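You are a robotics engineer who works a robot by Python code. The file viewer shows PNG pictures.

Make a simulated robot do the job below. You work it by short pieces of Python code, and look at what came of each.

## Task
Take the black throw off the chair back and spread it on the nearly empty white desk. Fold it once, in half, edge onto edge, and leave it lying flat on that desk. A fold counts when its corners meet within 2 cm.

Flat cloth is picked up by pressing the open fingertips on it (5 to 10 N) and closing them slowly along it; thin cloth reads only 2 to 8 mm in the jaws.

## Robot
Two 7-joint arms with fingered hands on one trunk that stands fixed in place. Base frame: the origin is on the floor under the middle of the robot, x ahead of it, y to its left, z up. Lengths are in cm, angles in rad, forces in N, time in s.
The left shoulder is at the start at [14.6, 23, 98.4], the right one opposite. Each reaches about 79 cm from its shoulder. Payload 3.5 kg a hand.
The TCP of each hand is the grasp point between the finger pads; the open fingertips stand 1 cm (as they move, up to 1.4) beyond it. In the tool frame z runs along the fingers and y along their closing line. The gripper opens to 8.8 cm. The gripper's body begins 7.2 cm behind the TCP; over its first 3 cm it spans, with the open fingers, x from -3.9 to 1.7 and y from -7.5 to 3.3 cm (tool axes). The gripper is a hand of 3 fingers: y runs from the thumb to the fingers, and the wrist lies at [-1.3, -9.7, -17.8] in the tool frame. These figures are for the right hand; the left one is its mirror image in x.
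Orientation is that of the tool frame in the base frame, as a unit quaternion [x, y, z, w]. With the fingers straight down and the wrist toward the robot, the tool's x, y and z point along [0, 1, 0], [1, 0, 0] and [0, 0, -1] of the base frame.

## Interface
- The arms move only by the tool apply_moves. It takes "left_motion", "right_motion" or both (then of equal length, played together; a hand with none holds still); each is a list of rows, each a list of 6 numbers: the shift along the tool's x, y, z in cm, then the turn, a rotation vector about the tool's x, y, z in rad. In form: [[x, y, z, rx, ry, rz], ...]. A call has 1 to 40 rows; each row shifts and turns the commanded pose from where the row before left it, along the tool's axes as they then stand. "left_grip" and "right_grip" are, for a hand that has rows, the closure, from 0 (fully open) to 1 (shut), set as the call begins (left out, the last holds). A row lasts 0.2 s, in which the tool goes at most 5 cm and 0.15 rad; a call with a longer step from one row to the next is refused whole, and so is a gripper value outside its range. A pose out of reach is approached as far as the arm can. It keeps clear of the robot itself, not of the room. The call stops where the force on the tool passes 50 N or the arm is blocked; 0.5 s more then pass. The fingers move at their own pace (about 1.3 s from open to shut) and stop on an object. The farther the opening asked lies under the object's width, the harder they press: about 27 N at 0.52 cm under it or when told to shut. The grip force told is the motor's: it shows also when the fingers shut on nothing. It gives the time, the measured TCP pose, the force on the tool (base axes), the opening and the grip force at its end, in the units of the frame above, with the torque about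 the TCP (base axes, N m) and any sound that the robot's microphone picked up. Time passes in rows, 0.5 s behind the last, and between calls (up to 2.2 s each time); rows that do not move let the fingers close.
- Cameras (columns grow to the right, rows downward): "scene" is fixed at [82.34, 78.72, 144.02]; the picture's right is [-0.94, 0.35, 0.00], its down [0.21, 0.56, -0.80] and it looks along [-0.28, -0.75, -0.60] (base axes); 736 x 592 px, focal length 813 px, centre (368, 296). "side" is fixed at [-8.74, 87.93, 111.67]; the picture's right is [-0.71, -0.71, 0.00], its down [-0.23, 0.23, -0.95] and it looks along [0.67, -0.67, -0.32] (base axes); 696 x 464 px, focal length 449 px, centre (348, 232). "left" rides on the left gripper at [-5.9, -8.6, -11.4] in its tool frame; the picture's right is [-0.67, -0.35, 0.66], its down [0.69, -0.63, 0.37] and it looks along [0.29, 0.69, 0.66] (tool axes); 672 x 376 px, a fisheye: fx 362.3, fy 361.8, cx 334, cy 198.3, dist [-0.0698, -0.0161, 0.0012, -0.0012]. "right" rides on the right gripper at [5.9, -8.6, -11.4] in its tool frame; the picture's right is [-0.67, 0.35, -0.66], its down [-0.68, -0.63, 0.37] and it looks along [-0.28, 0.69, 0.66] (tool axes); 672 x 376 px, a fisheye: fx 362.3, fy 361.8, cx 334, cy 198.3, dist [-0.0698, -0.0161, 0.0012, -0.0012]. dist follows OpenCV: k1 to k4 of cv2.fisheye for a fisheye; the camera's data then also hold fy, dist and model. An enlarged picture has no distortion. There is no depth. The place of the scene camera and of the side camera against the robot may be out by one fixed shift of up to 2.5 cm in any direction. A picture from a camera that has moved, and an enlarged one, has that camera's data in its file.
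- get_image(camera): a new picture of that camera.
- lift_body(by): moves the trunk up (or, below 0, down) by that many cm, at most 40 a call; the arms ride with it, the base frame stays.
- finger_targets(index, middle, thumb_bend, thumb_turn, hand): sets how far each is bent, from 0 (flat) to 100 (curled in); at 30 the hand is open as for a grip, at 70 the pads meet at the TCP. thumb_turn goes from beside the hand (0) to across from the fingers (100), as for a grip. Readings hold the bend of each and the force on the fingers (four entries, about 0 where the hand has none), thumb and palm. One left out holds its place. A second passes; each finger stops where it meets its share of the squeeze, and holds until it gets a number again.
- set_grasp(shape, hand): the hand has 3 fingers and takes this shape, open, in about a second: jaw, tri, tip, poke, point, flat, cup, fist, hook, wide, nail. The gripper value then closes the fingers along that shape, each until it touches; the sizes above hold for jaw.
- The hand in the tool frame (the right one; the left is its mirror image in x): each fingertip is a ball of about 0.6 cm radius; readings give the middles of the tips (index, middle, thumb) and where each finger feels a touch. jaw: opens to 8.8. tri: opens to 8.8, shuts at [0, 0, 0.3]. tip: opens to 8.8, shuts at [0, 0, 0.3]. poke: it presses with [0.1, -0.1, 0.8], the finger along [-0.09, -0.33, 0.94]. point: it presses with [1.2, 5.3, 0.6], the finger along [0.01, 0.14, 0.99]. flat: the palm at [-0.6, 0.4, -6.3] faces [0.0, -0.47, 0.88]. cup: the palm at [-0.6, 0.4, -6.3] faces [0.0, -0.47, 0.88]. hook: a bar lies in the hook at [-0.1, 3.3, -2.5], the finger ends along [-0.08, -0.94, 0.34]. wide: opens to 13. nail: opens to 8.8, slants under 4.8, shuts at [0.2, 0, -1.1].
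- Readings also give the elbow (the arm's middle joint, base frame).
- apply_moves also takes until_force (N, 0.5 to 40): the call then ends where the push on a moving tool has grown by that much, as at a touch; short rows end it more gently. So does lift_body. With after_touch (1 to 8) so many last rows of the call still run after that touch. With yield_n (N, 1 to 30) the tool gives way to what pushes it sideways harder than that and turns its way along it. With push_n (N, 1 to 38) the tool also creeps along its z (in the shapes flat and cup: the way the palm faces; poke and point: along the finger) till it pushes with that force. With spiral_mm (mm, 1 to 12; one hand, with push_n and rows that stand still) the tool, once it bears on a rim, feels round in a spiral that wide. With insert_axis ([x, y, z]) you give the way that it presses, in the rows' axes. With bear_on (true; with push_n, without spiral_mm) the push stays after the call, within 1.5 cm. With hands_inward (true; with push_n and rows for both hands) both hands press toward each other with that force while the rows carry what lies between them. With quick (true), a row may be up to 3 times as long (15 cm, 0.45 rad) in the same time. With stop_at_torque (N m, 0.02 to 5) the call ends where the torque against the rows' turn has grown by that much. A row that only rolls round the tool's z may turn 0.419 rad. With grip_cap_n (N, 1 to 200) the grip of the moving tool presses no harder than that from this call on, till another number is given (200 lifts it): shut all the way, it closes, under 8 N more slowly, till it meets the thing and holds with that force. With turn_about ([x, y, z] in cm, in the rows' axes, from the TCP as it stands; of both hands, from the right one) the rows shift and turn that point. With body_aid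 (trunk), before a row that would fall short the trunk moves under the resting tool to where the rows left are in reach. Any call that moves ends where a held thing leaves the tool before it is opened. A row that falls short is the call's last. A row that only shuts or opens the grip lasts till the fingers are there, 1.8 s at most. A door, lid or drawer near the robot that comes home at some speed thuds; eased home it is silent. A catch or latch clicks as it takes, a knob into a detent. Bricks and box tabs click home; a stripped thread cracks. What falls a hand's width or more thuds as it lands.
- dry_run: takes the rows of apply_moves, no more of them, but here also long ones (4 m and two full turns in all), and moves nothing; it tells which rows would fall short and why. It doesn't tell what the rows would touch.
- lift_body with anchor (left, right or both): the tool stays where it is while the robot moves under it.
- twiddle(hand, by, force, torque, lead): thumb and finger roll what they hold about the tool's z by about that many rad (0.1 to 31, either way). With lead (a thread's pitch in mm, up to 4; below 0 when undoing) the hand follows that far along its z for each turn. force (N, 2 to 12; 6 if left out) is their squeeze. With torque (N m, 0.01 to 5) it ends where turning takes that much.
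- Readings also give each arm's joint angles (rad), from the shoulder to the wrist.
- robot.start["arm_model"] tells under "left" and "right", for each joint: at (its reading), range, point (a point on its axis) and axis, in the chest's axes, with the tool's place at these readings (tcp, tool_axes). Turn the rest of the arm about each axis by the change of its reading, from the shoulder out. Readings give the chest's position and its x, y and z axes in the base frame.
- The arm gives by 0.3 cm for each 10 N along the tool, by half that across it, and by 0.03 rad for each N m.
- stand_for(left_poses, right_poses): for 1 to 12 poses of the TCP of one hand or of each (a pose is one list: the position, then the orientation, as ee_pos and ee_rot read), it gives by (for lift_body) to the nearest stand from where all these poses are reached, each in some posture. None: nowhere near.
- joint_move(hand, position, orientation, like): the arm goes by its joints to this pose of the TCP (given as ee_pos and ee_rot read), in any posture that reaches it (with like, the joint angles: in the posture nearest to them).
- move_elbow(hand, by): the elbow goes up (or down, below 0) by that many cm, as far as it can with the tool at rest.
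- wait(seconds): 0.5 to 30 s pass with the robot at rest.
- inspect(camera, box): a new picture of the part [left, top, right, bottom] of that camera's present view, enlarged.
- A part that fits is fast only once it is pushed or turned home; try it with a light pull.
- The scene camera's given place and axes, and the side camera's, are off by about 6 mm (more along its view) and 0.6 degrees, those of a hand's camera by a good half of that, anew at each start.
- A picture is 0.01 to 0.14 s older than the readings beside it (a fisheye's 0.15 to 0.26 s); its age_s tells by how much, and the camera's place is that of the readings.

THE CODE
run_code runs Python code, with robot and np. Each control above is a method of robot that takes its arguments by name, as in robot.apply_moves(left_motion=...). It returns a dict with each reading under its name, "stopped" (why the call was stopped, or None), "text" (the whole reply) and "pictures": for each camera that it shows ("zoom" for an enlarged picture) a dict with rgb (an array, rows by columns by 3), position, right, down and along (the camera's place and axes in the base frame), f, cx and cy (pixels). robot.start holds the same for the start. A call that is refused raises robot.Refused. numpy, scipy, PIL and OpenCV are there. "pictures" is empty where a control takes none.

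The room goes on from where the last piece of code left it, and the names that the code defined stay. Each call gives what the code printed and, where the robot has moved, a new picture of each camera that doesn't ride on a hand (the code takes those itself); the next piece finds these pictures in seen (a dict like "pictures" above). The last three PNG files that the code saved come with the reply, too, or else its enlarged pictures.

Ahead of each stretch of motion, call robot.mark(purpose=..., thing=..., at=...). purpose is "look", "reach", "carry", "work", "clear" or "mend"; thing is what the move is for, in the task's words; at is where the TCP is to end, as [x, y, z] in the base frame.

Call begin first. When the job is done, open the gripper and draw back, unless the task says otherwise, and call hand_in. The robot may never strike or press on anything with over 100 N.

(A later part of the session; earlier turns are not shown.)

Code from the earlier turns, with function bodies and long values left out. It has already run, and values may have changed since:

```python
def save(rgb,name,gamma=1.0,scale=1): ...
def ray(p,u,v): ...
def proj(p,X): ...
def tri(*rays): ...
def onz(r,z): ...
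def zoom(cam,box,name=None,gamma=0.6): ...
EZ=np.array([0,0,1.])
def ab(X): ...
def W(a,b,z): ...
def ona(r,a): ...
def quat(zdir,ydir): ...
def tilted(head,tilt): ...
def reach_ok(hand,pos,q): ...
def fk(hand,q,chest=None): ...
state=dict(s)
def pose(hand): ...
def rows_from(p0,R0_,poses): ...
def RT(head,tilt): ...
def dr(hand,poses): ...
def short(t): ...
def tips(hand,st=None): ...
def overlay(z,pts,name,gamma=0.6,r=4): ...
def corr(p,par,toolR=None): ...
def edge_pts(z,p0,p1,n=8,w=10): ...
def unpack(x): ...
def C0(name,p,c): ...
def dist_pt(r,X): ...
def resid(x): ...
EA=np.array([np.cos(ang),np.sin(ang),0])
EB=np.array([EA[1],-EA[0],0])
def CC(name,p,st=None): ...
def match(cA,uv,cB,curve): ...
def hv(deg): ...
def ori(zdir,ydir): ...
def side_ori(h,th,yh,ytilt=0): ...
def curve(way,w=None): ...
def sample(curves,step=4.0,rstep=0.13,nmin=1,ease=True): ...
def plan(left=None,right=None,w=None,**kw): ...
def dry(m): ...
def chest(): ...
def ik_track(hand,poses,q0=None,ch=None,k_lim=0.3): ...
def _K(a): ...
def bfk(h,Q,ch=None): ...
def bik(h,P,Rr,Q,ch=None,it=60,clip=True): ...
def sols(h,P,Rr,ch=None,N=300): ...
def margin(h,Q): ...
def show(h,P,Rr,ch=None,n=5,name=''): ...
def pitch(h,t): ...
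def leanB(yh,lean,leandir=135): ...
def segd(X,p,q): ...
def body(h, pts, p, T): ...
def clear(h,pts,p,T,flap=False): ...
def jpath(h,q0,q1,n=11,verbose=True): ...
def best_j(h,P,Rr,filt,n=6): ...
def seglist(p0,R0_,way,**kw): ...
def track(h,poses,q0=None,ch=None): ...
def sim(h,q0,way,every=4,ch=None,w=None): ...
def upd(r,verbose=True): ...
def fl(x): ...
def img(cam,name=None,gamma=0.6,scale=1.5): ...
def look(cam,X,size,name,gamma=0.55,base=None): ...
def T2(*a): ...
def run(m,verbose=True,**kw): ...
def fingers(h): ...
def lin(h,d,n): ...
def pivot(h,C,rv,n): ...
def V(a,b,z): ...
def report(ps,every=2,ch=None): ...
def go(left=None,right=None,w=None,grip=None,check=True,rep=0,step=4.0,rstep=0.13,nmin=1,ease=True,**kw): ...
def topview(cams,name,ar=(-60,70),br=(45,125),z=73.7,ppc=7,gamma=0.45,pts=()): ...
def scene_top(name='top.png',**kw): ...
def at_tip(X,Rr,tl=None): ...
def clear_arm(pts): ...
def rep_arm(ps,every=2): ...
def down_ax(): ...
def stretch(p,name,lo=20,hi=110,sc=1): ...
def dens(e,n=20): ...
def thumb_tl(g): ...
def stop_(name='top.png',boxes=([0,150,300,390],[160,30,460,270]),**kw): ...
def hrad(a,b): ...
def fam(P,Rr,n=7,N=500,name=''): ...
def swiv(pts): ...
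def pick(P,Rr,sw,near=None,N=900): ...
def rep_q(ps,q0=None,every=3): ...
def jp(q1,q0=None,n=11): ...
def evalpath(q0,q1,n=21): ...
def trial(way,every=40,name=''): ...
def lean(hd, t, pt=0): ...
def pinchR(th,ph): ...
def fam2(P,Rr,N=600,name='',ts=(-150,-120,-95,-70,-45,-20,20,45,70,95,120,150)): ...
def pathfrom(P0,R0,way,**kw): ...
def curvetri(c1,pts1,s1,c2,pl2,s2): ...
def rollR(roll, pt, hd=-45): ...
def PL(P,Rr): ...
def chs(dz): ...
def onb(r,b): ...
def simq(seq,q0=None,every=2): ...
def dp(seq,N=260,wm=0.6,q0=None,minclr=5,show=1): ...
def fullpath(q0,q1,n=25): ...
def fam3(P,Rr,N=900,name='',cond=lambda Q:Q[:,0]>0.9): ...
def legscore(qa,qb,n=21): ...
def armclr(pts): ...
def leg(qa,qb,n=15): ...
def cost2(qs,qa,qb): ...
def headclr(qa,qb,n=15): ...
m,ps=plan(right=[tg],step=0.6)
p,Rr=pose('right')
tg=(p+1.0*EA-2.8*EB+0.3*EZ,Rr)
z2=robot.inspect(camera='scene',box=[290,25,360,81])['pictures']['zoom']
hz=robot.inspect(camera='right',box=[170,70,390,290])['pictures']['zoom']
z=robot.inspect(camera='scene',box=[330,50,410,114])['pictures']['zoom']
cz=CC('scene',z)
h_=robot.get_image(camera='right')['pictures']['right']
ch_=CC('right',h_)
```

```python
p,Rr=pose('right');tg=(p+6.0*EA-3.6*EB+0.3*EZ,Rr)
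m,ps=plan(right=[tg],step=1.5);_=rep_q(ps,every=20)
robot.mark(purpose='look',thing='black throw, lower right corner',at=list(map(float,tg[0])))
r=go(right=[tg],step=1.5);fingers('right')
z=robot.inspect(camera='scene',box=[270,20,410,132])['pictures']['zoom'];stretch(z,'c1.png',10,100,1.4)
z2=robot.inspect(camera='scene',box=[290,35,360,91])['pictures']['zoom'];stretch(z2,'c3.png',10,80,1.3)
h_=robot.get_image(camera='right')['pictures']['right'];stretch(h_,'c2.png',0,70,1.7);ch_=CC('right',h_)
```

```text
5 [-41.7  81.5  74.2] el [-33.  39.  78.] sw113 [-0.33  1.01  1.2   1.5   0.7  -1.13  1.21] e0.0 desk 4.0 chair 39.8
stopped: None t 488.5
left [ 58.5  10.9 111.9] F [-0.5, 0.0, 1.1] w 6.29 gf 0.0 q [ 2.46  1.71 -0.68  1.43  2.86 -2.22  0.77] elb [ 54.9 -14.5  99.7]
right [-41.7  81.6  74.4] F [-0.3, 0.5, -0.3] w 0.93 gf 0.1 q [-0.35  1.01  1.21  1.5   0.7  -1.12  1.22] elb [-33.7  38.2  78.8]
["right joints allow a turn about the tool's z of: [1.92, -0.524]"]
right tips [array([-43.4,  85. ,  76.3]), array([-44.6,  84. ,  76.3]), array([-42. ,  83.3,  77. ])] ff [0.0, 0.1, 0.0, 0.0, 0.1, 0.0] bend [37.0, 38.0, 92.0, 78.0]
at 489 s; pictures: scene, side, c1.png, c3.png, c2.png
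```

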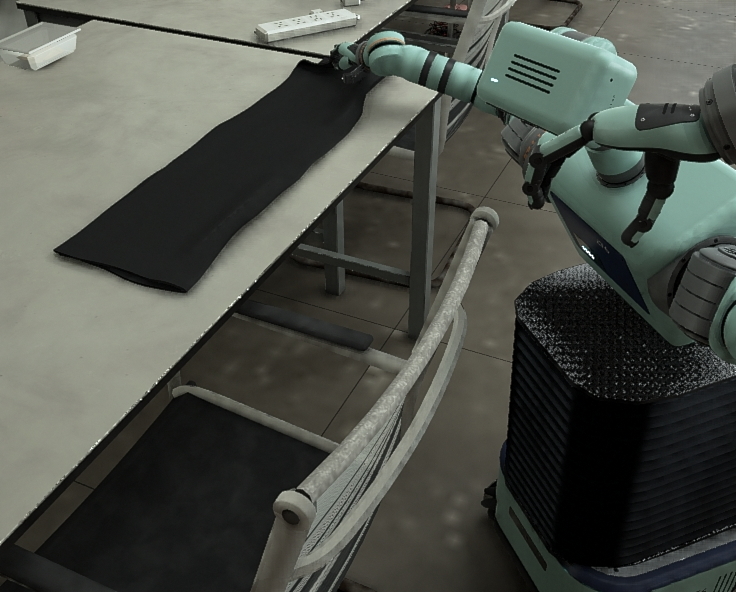

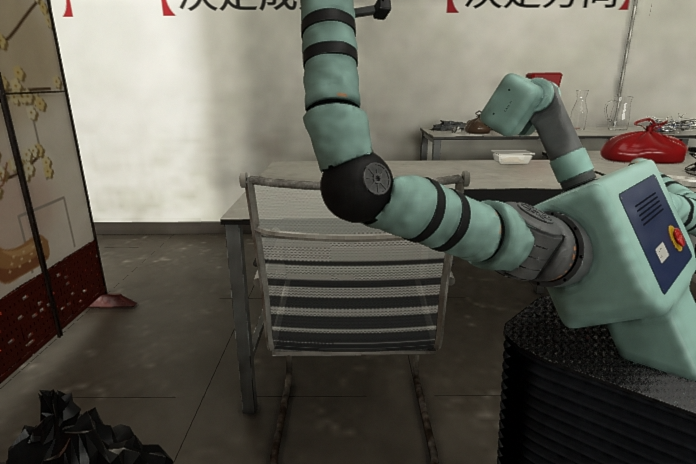

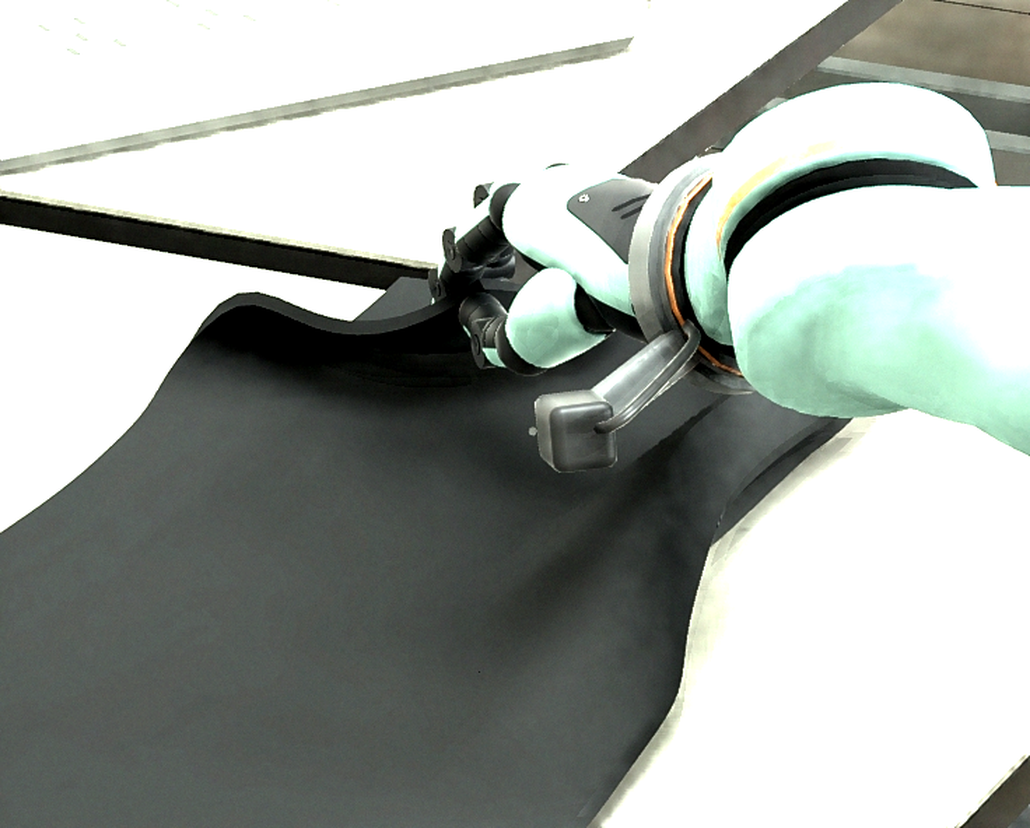

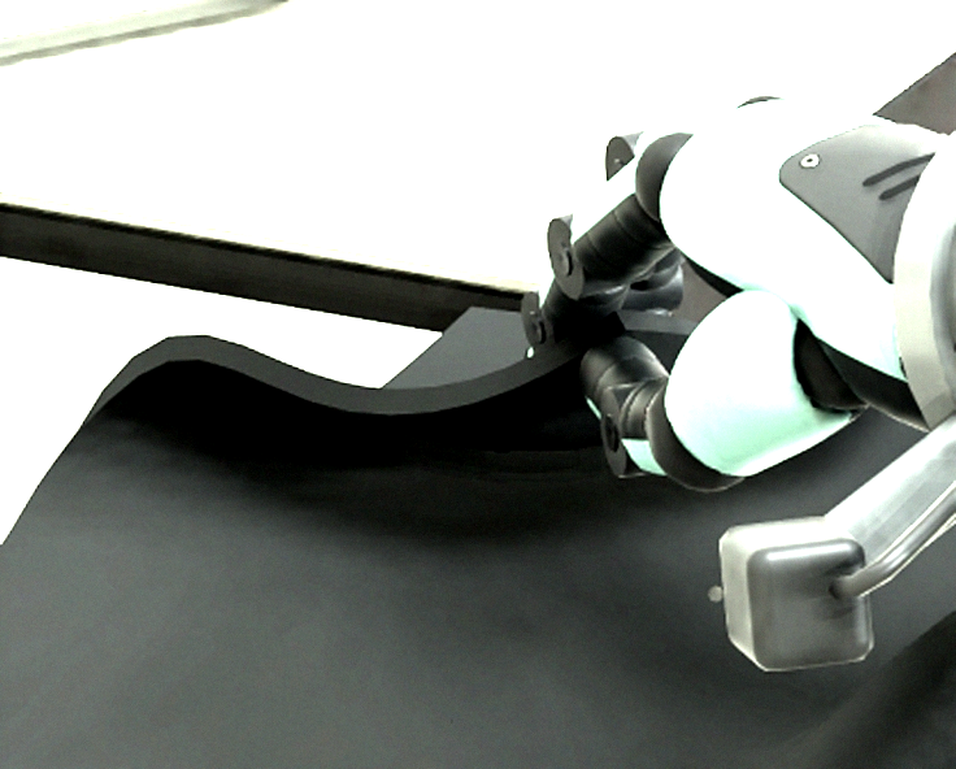

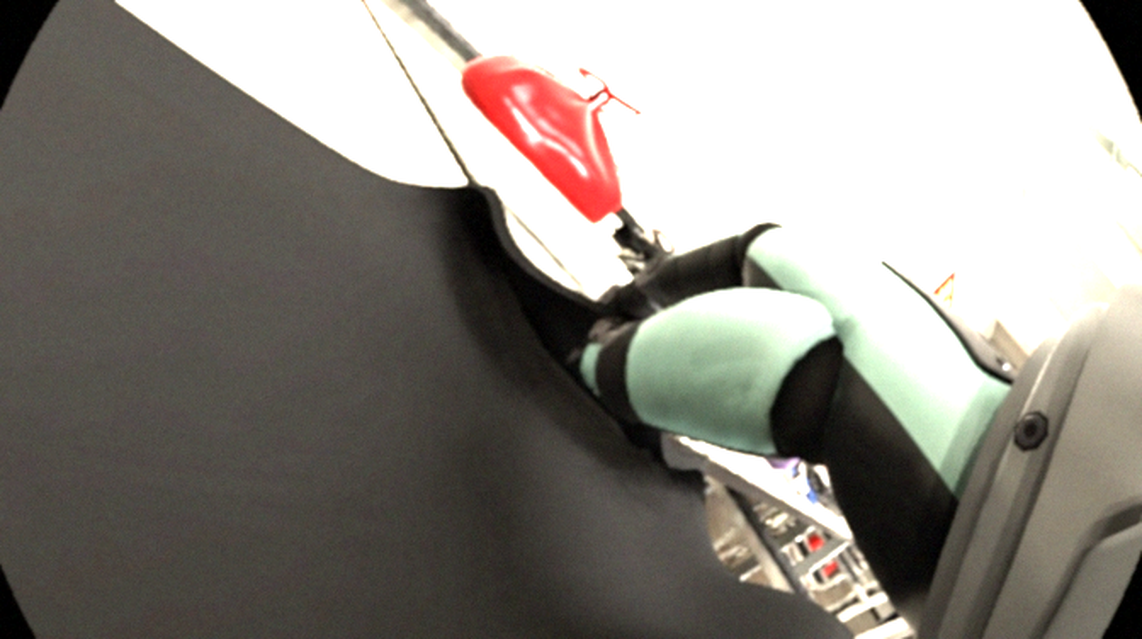

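```python
cz=CC('scene',z2)
for zz in (73.8,74.0,74.3): print('B',ab(onz(ray(cz,471/1.3,307/1.3),zz)),'edge',ab(onz(ray(cz,382/1.3,388/1.3),zz)))
print('desk edge',[ab(onz(ray(cz,u/1.3,v/1.3),73.35)) for u,v in [(0,256),(440,331)]])
print('desk2 edge',[ab(onz(ray(cz,u/1.3,v/1.3),73.35)) for u,v in [(0,203),(500,288)]])
c1_=CC('scene',z)
print('top edge',[ab(onz(ray(c1_,u/1.4,v/1.4),74.5)) for u,v in [(0,533),(60,488),(125,432),(165,385)]])
print('curl',T2(ray(cz,190/1.3,337/1.3),ray(ch_,490/1.7,190/1.7)),T2(ray(cz,400/1.3,400/1.3),ray(ch_,540/1.7,275/1.7)))
print('lift-off',T2(ray(c1_,140/1.4,415/1.4),ray(ch_,400/1.7,182/1.7)))
```

```text
B [-52.4  91.3  73.8] edge [-48.5  91.   73.8]
B [-52.  91.  74.] edge [-48.   90.7  74. ]
B [-51.3  90.7  74.3] edge [-47.3  90.3  74.3]
desk edge [array([-52.3, 100.5,  73.4]), array([-52.3,  91.8,  73.4])]
desk2 edge [array([-54.6, 101.8,  73.4]), array([-54.5,  91.8,  73.4])]
top edge [array([-27.9,  91.8,  74.5]), array([-31.5,  91.8,  74.5]), array([-36. ,  92.2,  74.5]), array([-39.8,  92.9,  74.5])]
curl (array([-41.8,  90.9,  76.8]), [0.21, 0.21]) (array([-42.7,  87.5,  76.2]), [0.07, 0.07])
lift-off (array([-40.5,  94.2,  73.6]), [0.49, 0.49])
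at 489 s; pictures: none, as the robot has not moved
```

```python
B_last=onz(ray(cz,471/1.3,307/1.3),73.8)
p,Rr=pose('right')
way=[(W(-46.5,84.3,75.6),Rr),(W(-49.7,87.4,74.3),Rr)]
m,ps=plan(right=way,step=1.5);_=rep_q(ps,every=20)
robot.mark(purpose='work',thing='black throw, last corner',at=list(map(float,way[-1][0])))
r=go(right=way,step=1.5);fingers('right')
z2=robot.inspect(camera='scene',box=[290,25,360,81])['pictures']['zoom'];stretch(z2,'c3.png',10,80,1.3)
robot.mark(purpose='clear',thing='black throw, last corner',at=list(map(float,pose('right')[0])))
r=robot.finger_targets(index=10,middle=10,thumb_bend=86,thumb_turn=78,hand='right');upd(r);fingers('right')
z=robot.inspect(camera='scene',box=[290,25,360,81])['pictures']['zoom'];stretch(z,'c1.png',10,80,1.3)
h_=robot.get_image(camera='right')['pictures']['right'];stretch(h_,'c2.png',0,70,1.7);ch_=CC('right',h_)
```

```text
7 [-49.7  87.4  74.3] el [-30.  46.  83.] sw108 [-0.25  1.3   1.07  0.81  0.84 -0.69  0.83] e0.0 desk 4.7 chair 39.1
stopped: None t 490.7
left [ 58.4  10.9 111.9] F [-0.2, 0.4, 0.7] w 6.29 gf 0.0 q [ 2.46  1.71 -0.68  1.43  2.86 -2.22  0.77] elb [ 54.9 -14.5  99.7]
right [-49.6  87.4  74.2] F [0.4, -0.3, 0.0] w 0.93 gf 0.0 q [-0.25  1.29  1.1   0.81  0.86 -0.69  0.8 ] elb [-30.5  45.4  82.8]
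["right joints allow a turn about the tool's z of: [0.873, -0.175]"]
right tips [array([-51.4,  90.8,  76.1]), array([-52.5,  89.9,  76.1]), array([-50. ,  89.1,  76.9])] ff [0.0, 0.1, 0.1, 0.0, 0.0, 0.0] bend [37.0, 38.0, 92.0, 77.0]
stopped: None t 492.0
left [ 58.5  10.9 111.9] F [0.7, -0.6, 0.2] w 6.29 gf 0.1 q [ 2.46  1.71 -0.68  1.43  2.86 -2.22  0.77] elb [ 54.9 -14.5  99.7]
right [-49.7  87.4  74.2] F [1.2, 0.3, 0.3] w 4.22 gf 0.1 q [-0.25  1.29  1.09  0.8   0.86 -0.69  0.8 ] elb [-30.1  45.6  82.8]
right tips [array([-52.1,  92.4,  78.3]), array([-54. ,  92.1,  78.6]), array([-48.1,  89.2,  75.7])] ff [0.1, 0.0, 0.1, 0.1, 0.0, 0.0] bend [12.0, 10.0, 100.0, 57.0]
at 492 s; pictures: scene, side, c3.png, c1.png, c2.png
```

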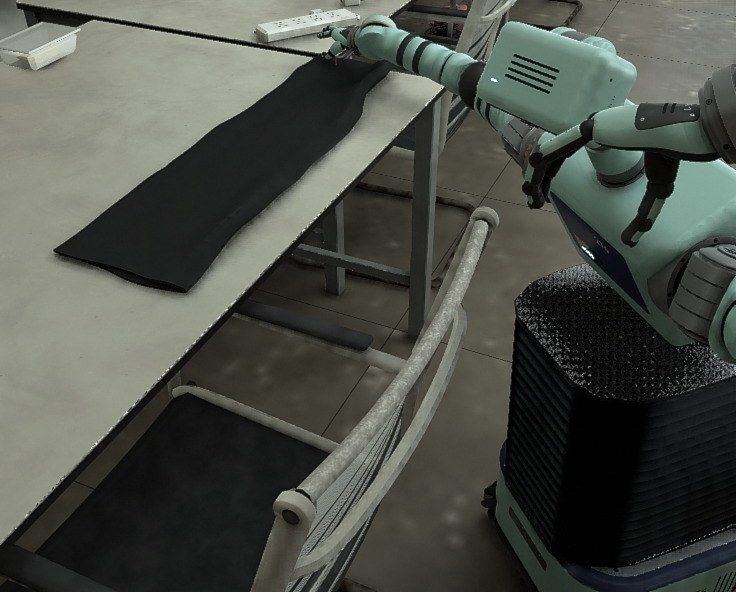

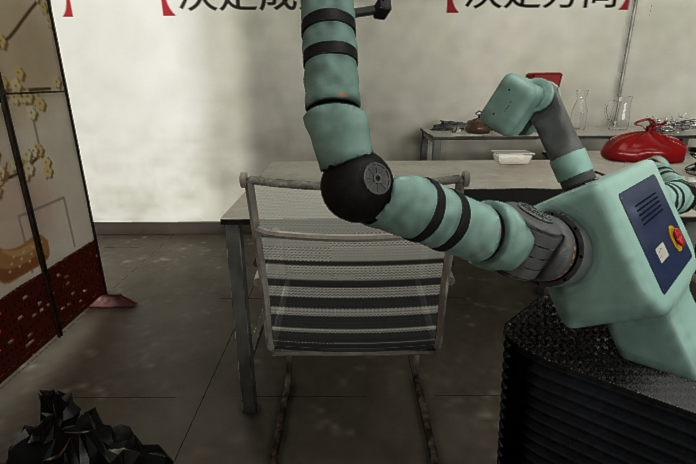

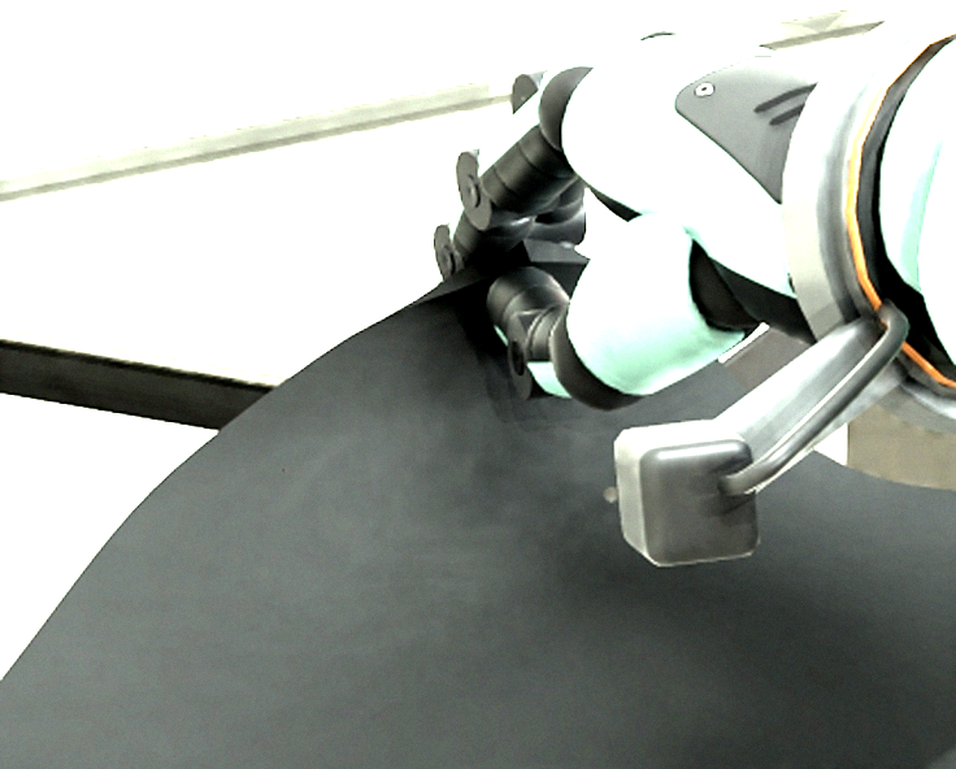

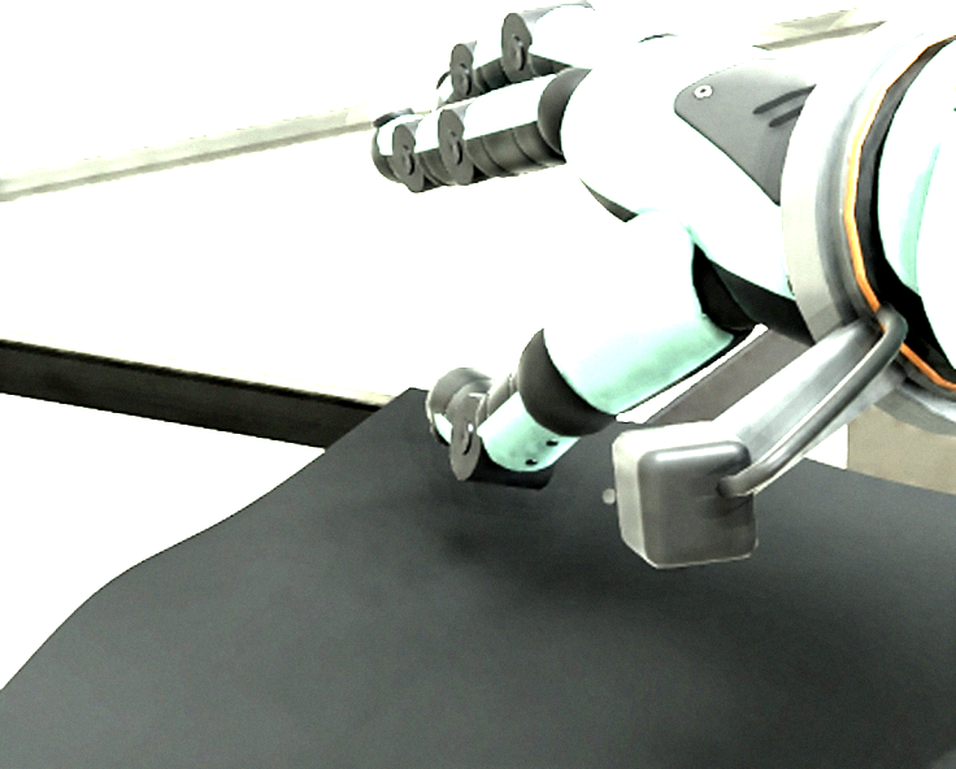

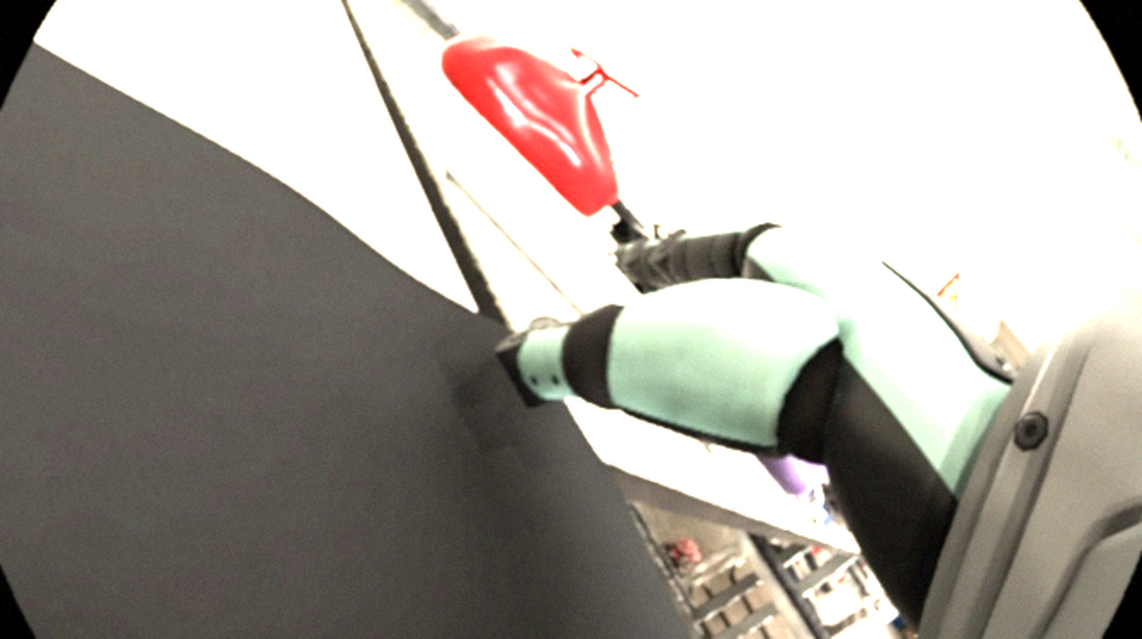

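```python
p,Rr=pose('right')
way=[(p+3*EZ-0.3*EB,Rr),(W(-44,80,82),pitch(-74,20)),(W(-40,75,83),pitch(-62,10))]
m,ps=plan(right=way,step=2.5);_=rep_q(ps,every=3)
robot.mark(purpose='reach',thing='black throw, hump in the crease',at=list(map(float,way[-1][0])))
r=go(right=way,step=2.5);fingers('right')
z=robot.inspect(camera='scene',box=[270,20,410,132])['pictures']['zoom'];stretch(z,'c1.png',10,100,1.4)
z2=robot.inspect(camera='scene',box=[290,35,360,91])['pictures']['zoom'];stretch(z2,'c3.png',10,80,1.3)
h_=robot.get_image(camera='right')['pictures']['right'];stretch(h_,'c2.png',0,90,1.7);ch_=CC('right',h_)
```

```text
2 [-49.4  86.7  78.1] el [-31.  45.  84.] sw110 [-0.34  1.32  1.21  0.85  0.96 -0.8   0.76] e0.0 desk 7.7 chair 39.4
5 [-46.   82.4  81.1] el [-33.  41.  85.] sw112 [-0.51  1.21  1.41  1.17  1.14 -1.11  0.82] e0.0 desk 11.3 chair 40.0
8 [-42.6  78.3  82.5] el [-35.  38.  86.] sw113 [-0.6   1.12  1.53  1.36  1.37 -1.32  0.82] e0.0 desk 14.3 chair 40.3
11 [-40.5  75.6  83. ] el [-35.  37.  87.] sw113 [-0.65  1.09  1.6   1.42  1.57 -1.44  0.75] e0.0 desk 16.1 chair 40.4
12 [-40.  75.  83.] el [-35.  37.  87.] sw113 [-0.66  1.08  1.61  1.43  1.61 -1.47  0.73] e0.0 desk 16.4 chair 40.4
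stopped: None t 495.1
left [ 58.5  10.9 111.9] F [-0.5, -0.3, 0.8] w 6.29 gf 0.0 q [ 2.46  1.71 -0.68  1.43  2.86 -2.22  0.77] elb [ 54.9 -14.5  99.7]
right [-40.1  75.   83.1] F [1.0, -0.1, 0.4] w 5.24 gf 0.1 q [-0.69  1.08  1.62  1.42  1.63 -1.44  0.72] elb [-35.4  36.1  87.4]
["right joints allow a turn about the tool's z of: [1.92, -1.222]"]
right tips [array([-41.3,  81.7,  85.2]), array([-43.2,  81.9,  85.2]), array([-36.4,  77.2,  84.9])] ff [0.0, 0.0, 0.0, 0.1, 0.0, 0.1] bend [11.0, 10.0, 95.0, 31.0]
at 495 s; pictures: scene, side, c1.png, c3.png, c2.png
```

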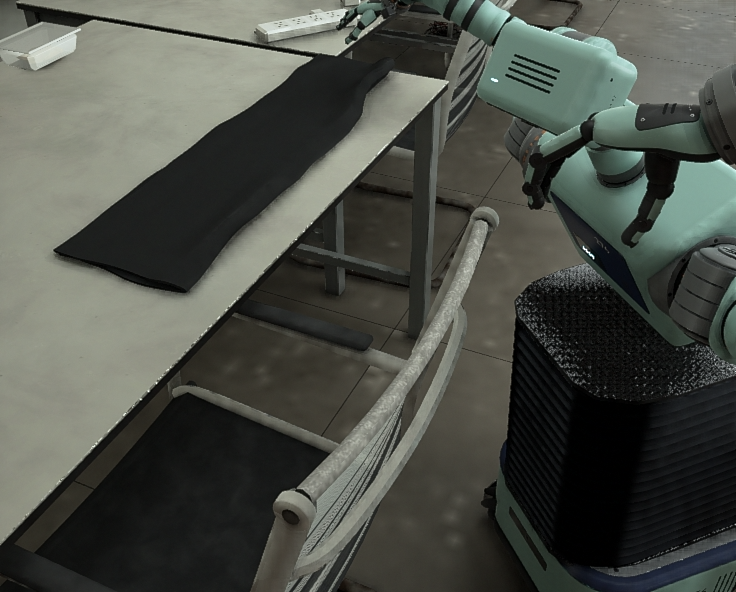

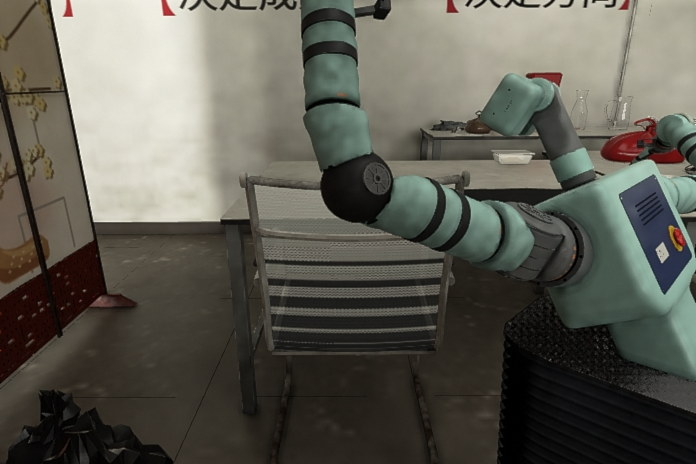

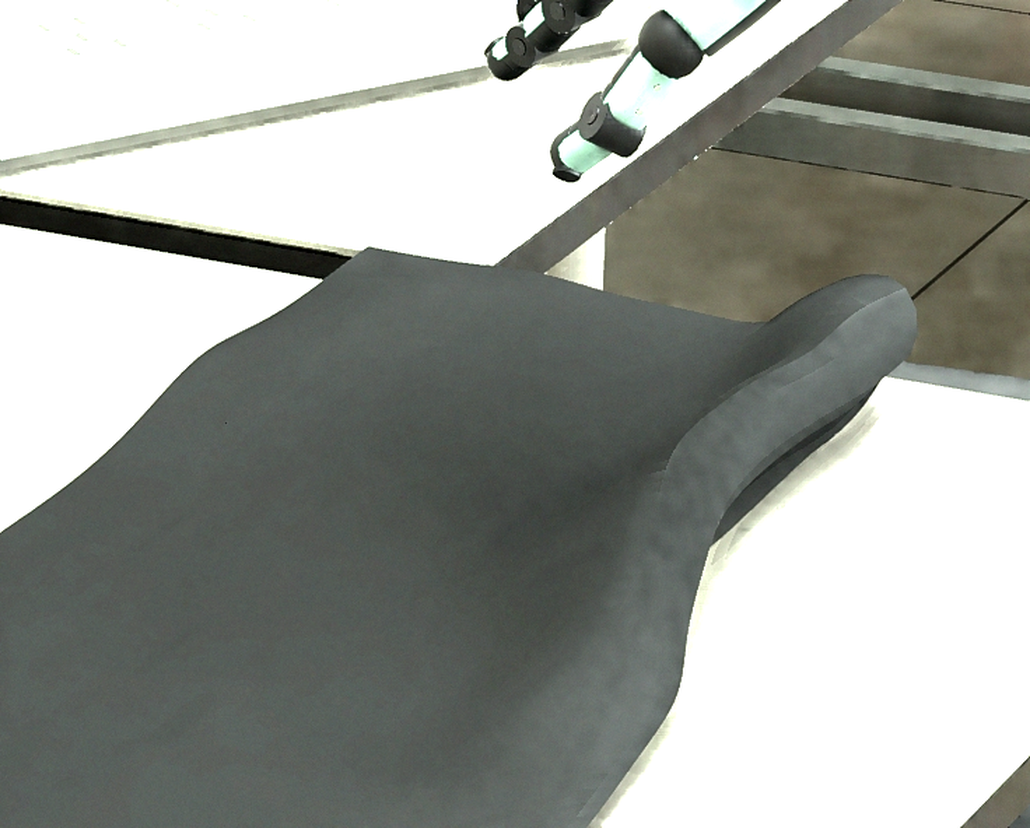

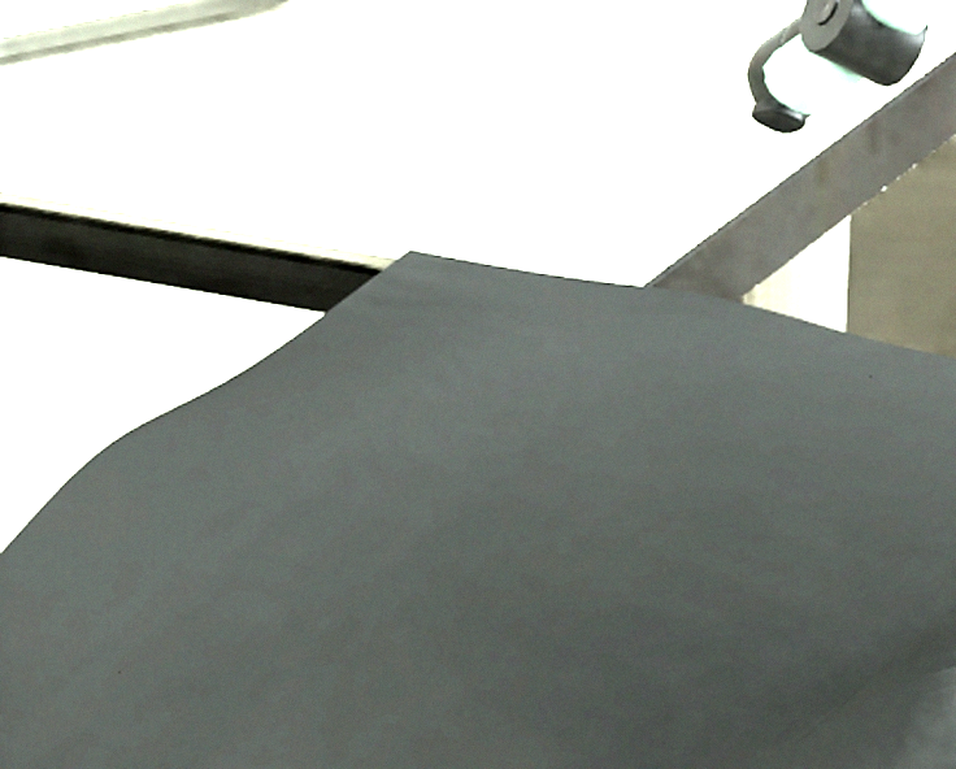

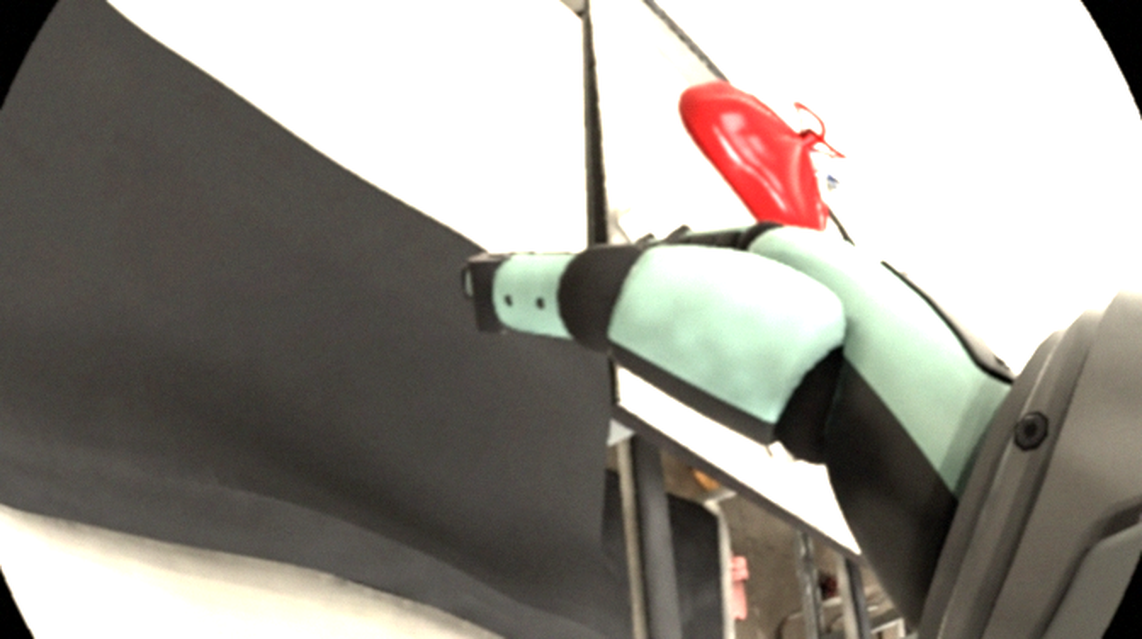

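```python
hz=robot.inspect(camera='right',box=[60,76,420,376])['pictures']['zoom'];stretch(hz,'c2.png',10,70,1.5);chz=CC('right',hz)
c1_=CC('scene',z);cz=CC('scene',z2)
print('C',[ab(onz(ray(cz,411/1.3,251/1.3),zz)) for zz in (74.3,74.6,75)])
for px in [(870,274),(916,318),(905,362),(882,380)]: print(px,ab(ona(ray(c1_,px[0]/1.4,px[1]/1.4),-51.8)))
for px in [(0,507),(170,540),(330,575),(420,605),(505,638)]: print(px,[ab(onz(ray(ch_,px[0]/1.7,px[1]/1.7),zz)) for zz in (74,75.5)])
for px in [(605,350),(611,410),(606,470),(602,545)]: print(px,[ab(onz(ray(ch_,px[0]/1.7,px[1]/1.7),zz)) for zz in (74.3,)])
print('desk edge',[ab(onz(ray(ch_,u/1.7,v/1.7),73.35)) for u,v in [(588,240),(585,150)]])
cs=stop_()
```

```text
C [array([-53.2,  92.8,  74.3]), array([-52.5,  92.4,  74.6]), array([-51.5,  91.9,  75. ])]
(870, 274) [-51.8  74.6  76.7]
(916, 318) [-51.8  73.1  75.5]
(905, 362) [-51.8  73.4  74. ]
(882, 380) [-51.8  74.2  73.3]
(0, 507) [array([-26.7,  69.3,  74. ]), array([-27.1,  69.1,  75.5])]
(170, 540) [array([-32.9,  71.8,  74. ]), array([-32.7,  71.4,  75.5])]
(330, 575) [array([-38.5,  73.1,  74. ]), array([-37.9,  72.6,  75.5])]
(420, 605) [array([-42.2,  73.2,  74. ]), array([-41.3,  72.7,  75.5])]
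(505, 638) [array([-46.2,  72.8,  74. ]), array([-45. ,  72.4,  75.5])]
(605, 350) [array([-52. ,  91.5,  74.3])]
(611, 410) [array([-52.4,  87.3,  74.3])]
(606, 470) [array([-51.9,  83.1,  74.3])]
(602, 545) [array([-51.5,  78.7,  74.3])]
desk edge [array([-51.6, 102.7,  73.4]), array([-51.4, 115.9,  73.4])]
at 495 s; pictures: c2.png, top.png
```

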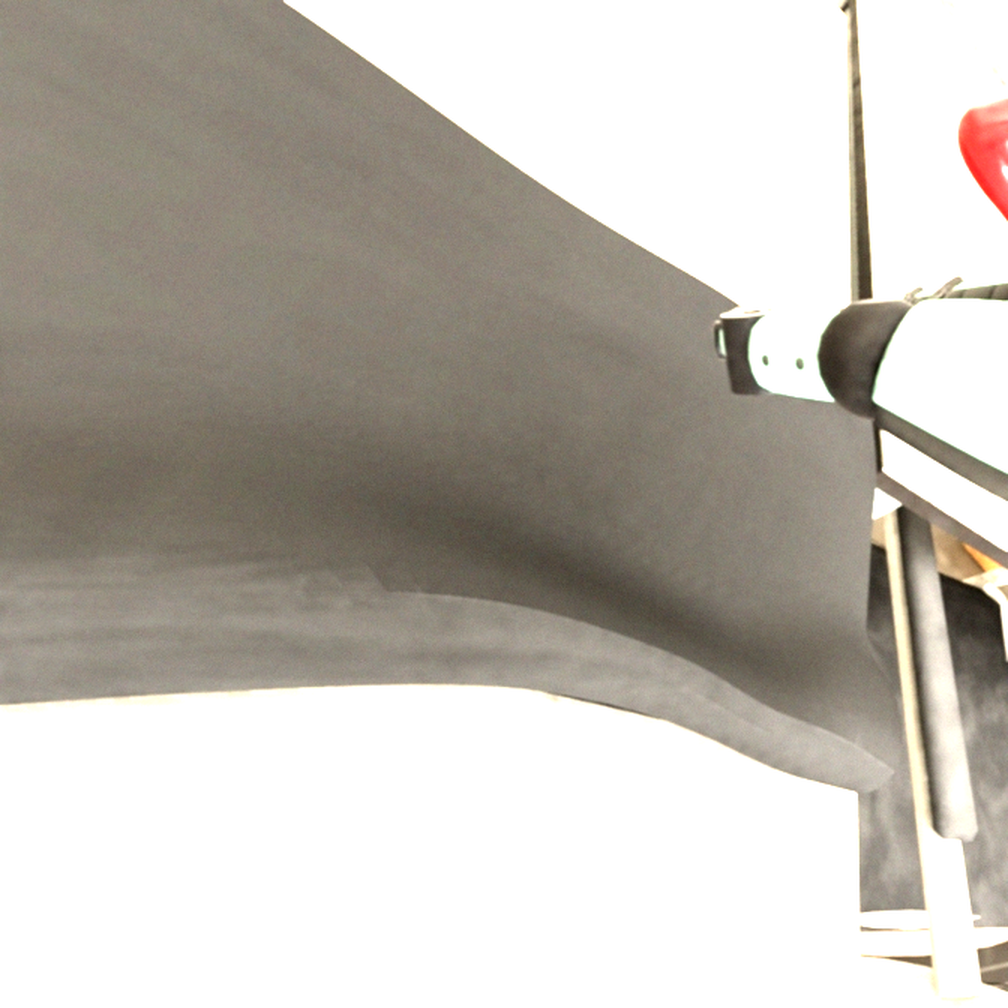

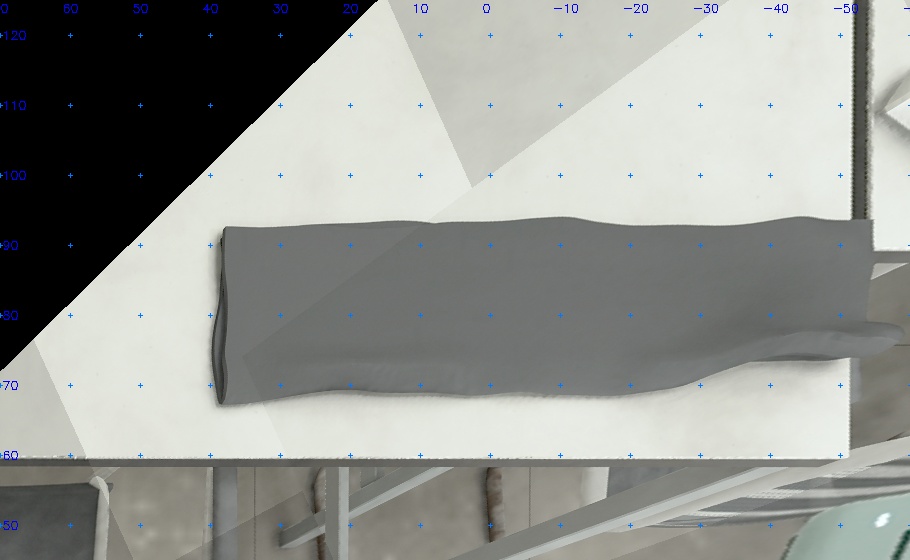

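```python
curvetri(c1_,[(665,470),(690,432),(740,390),(790,362),(850,312),(903,288)],1.4,chz,[(350,590),(420,595),(520,607),(620,637),(700,668),(780,712),(850,742),(892,771)],1.5)
print('end',T2(ray(c1_,905/1.4,290/1.4),ray(chz,892/1.5,771/1.5)))
print('desk right edge',[ab(onz(ray(chz,u/1.5,v/1.5),73.35)) for u,v in [(859,800),(861,950),(850,280)]])
print('crease base',[ab(onz(ray(chz,u/1.5,v/1.5),74.5)) for u,v in [(0,706),(200,692),(420,684),(540,690),(660,720),(780,770),(858,791)]])
```

```text
(665, 470) (array([-32.8,  72.7,  77.7]), [0.04, 0.04]) [350. 590.]
(690, 432) (array([-36.2,  73.6,  77.5]), [0.0, 0.0]) [524. 608.]
(740, 390) (array([-40. ,  73.6,  77.4]), [0.0, 0.0]) [657. 651.]
(790, 362) (array([-43.2,  73.5,  77.1]), [0.0, 0.0]) [745. 693.]
(850, 312) (array([-46.3,  72.9,  77.6]), [0.0, 0.0]) [835. 735.]
(903, 288) (array([-49.2,  72.5,  77.5]), [0.05, 0.05]) [892. 771.]
end (array([-49.3,  72.5,  77.3]), [0.07, 0.07])
desk right edge [array([-51.9,  72.7,  73.4]), array([-52. ,  68.3,  73.4]), array([-51.6, 104.2,  73.4])]
crease base [array([-29.5,  70.4,  74.5]), array([-31.8,  71.2,  74.5]), array([-35.6,  72.4,  74.5]), array([-38.4,  72.9,  74.5]), array([-42.2,  73. ,  74.5]), array([-46.9,  72.6,  74.5]), array([-50.7,  72.6,  74.5])]
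at 495 s; pictures: none, as the robot has not moved
```

```python
Rs=pitch(-135,0)
way=[(W(-41,75,82.5),pitch(-100,4)),(W(-42,74.6,79.6),Rs)]
full=way+[(W(-42.4,73,77),Rs),(W(-43,71,75),Rs)]
m,ps=plan(right=full,step=2.5);print(robot.dry_run(**m)['text'].split('\n')[0]);_=rep_q(ps,every=3)
```

```text
every row is in reach
2 [-40.3  75.1  83.1] el [-35.  37.  89.] sw106 [-0.76  1.12  1.59  1.44  1.57 -1.49  1.  ] e0.0 desk 17.3 chair 40.2
5 [-40.7  75.   82.8] el [-34.  38.  91.] sw98 [-0.86  1.19  1.56  1.41  1.55 -1.6   1.33] e0.0 desk 17.9 chair 40.0
8 [-41.1  75.   82.4] el [-33.  40.  94.] sw91 [-0.96  1.28  1.54  1.33  1.61 -1.75  1.66] e0.0 desk 18.3 chair 39.6
11 [-41.5  75.   81.5] el [-32.  42.  95.] sw84 [-1.03  1.38  1.51  1.2   1.72 -1.88  1.97] e0.0 desk 18.2 chair 39.2
14 [-42.   74.6  79.7] el [-30.  45.  95.] sw78 [-1.08  1.47  1.44  1.07  1.84 -1.97  2.2 ] e0.0 desk 17.5 chair 38.8
17 [-43.  71.  75.] el [-32.  41.  95.] sw74 [-1.06  1.33  1.31  1.29  1.8  -1.86  2.28] e0.0 desk 13.8 chair 39.4
at 495 s; pictures: scene, side
```

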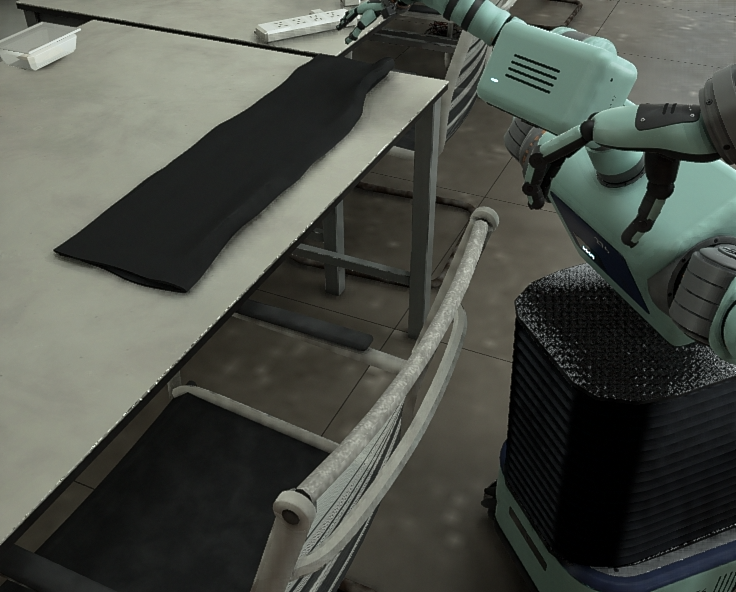

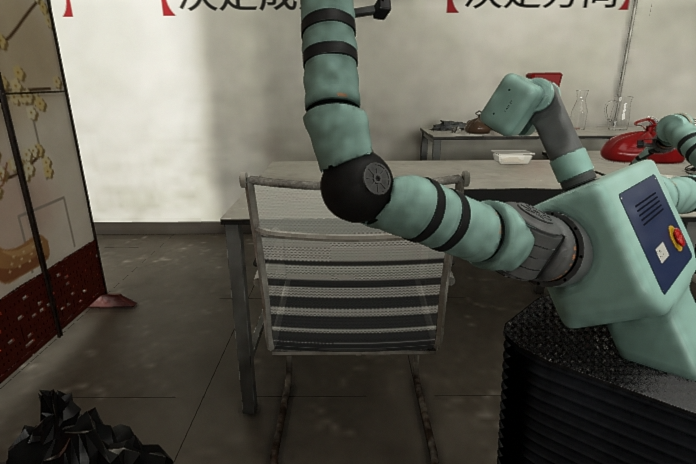

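```python
robot.mark(purpose='reach',thing='black throw, roll in the crease',at=list(map(float,way[-1][0])))
r=go(right=way,step=2.5,grip=0.0);fingers('right');print(state['right_shape'])
z=robot.inspect(camera='scene',box=[290,20,430,132])['pictures']['zoom'];stretch(z,'c1.png',10,100,1.4)
h_=robot.get_image(camera='right')['pictures']['right'];stretch(h_,'c2.png',0,90,1.7);ch_=CC('right',h_)
print(np.array(proj(ch_,W(-52,92,74.5)))*1.7)
```

```text
stopped: None t 498.1
left [ 58.5  10.9 111.9] F [0.4, -0.5, 0.0] w 6.29 gf 0.1 q [ 2.45  1.71 -0.68  1.44  2.86 -2.22  0.77] elb [ 54.9 -14.5  99.7]
right [-41.8  74.6  79.5] F [0.5, -0.1, -0.2] w 8.32 gf 0.0 q [-0.8   1.44  1.4   1.07  1.74 -2.15  2.24] elb [-30.5  44.9  92.4]
["right joints allow a turn about the tool's z of: [0.524, -2.094]"]
right tips [array([-46.8,  75.1,  79.3]), array([-46.7,  73.7,  79.2]), array([-36.9,  74.6,  79.3])] ff [0.1, 0.1, 0.1, 0.0, 0.0, 0.0] bend [30.0, 30.0, 34.0, 97.0]
jaw
[284.891  14.792]
at 498 s; pictures: scene, side, c1.png, c2.png
```

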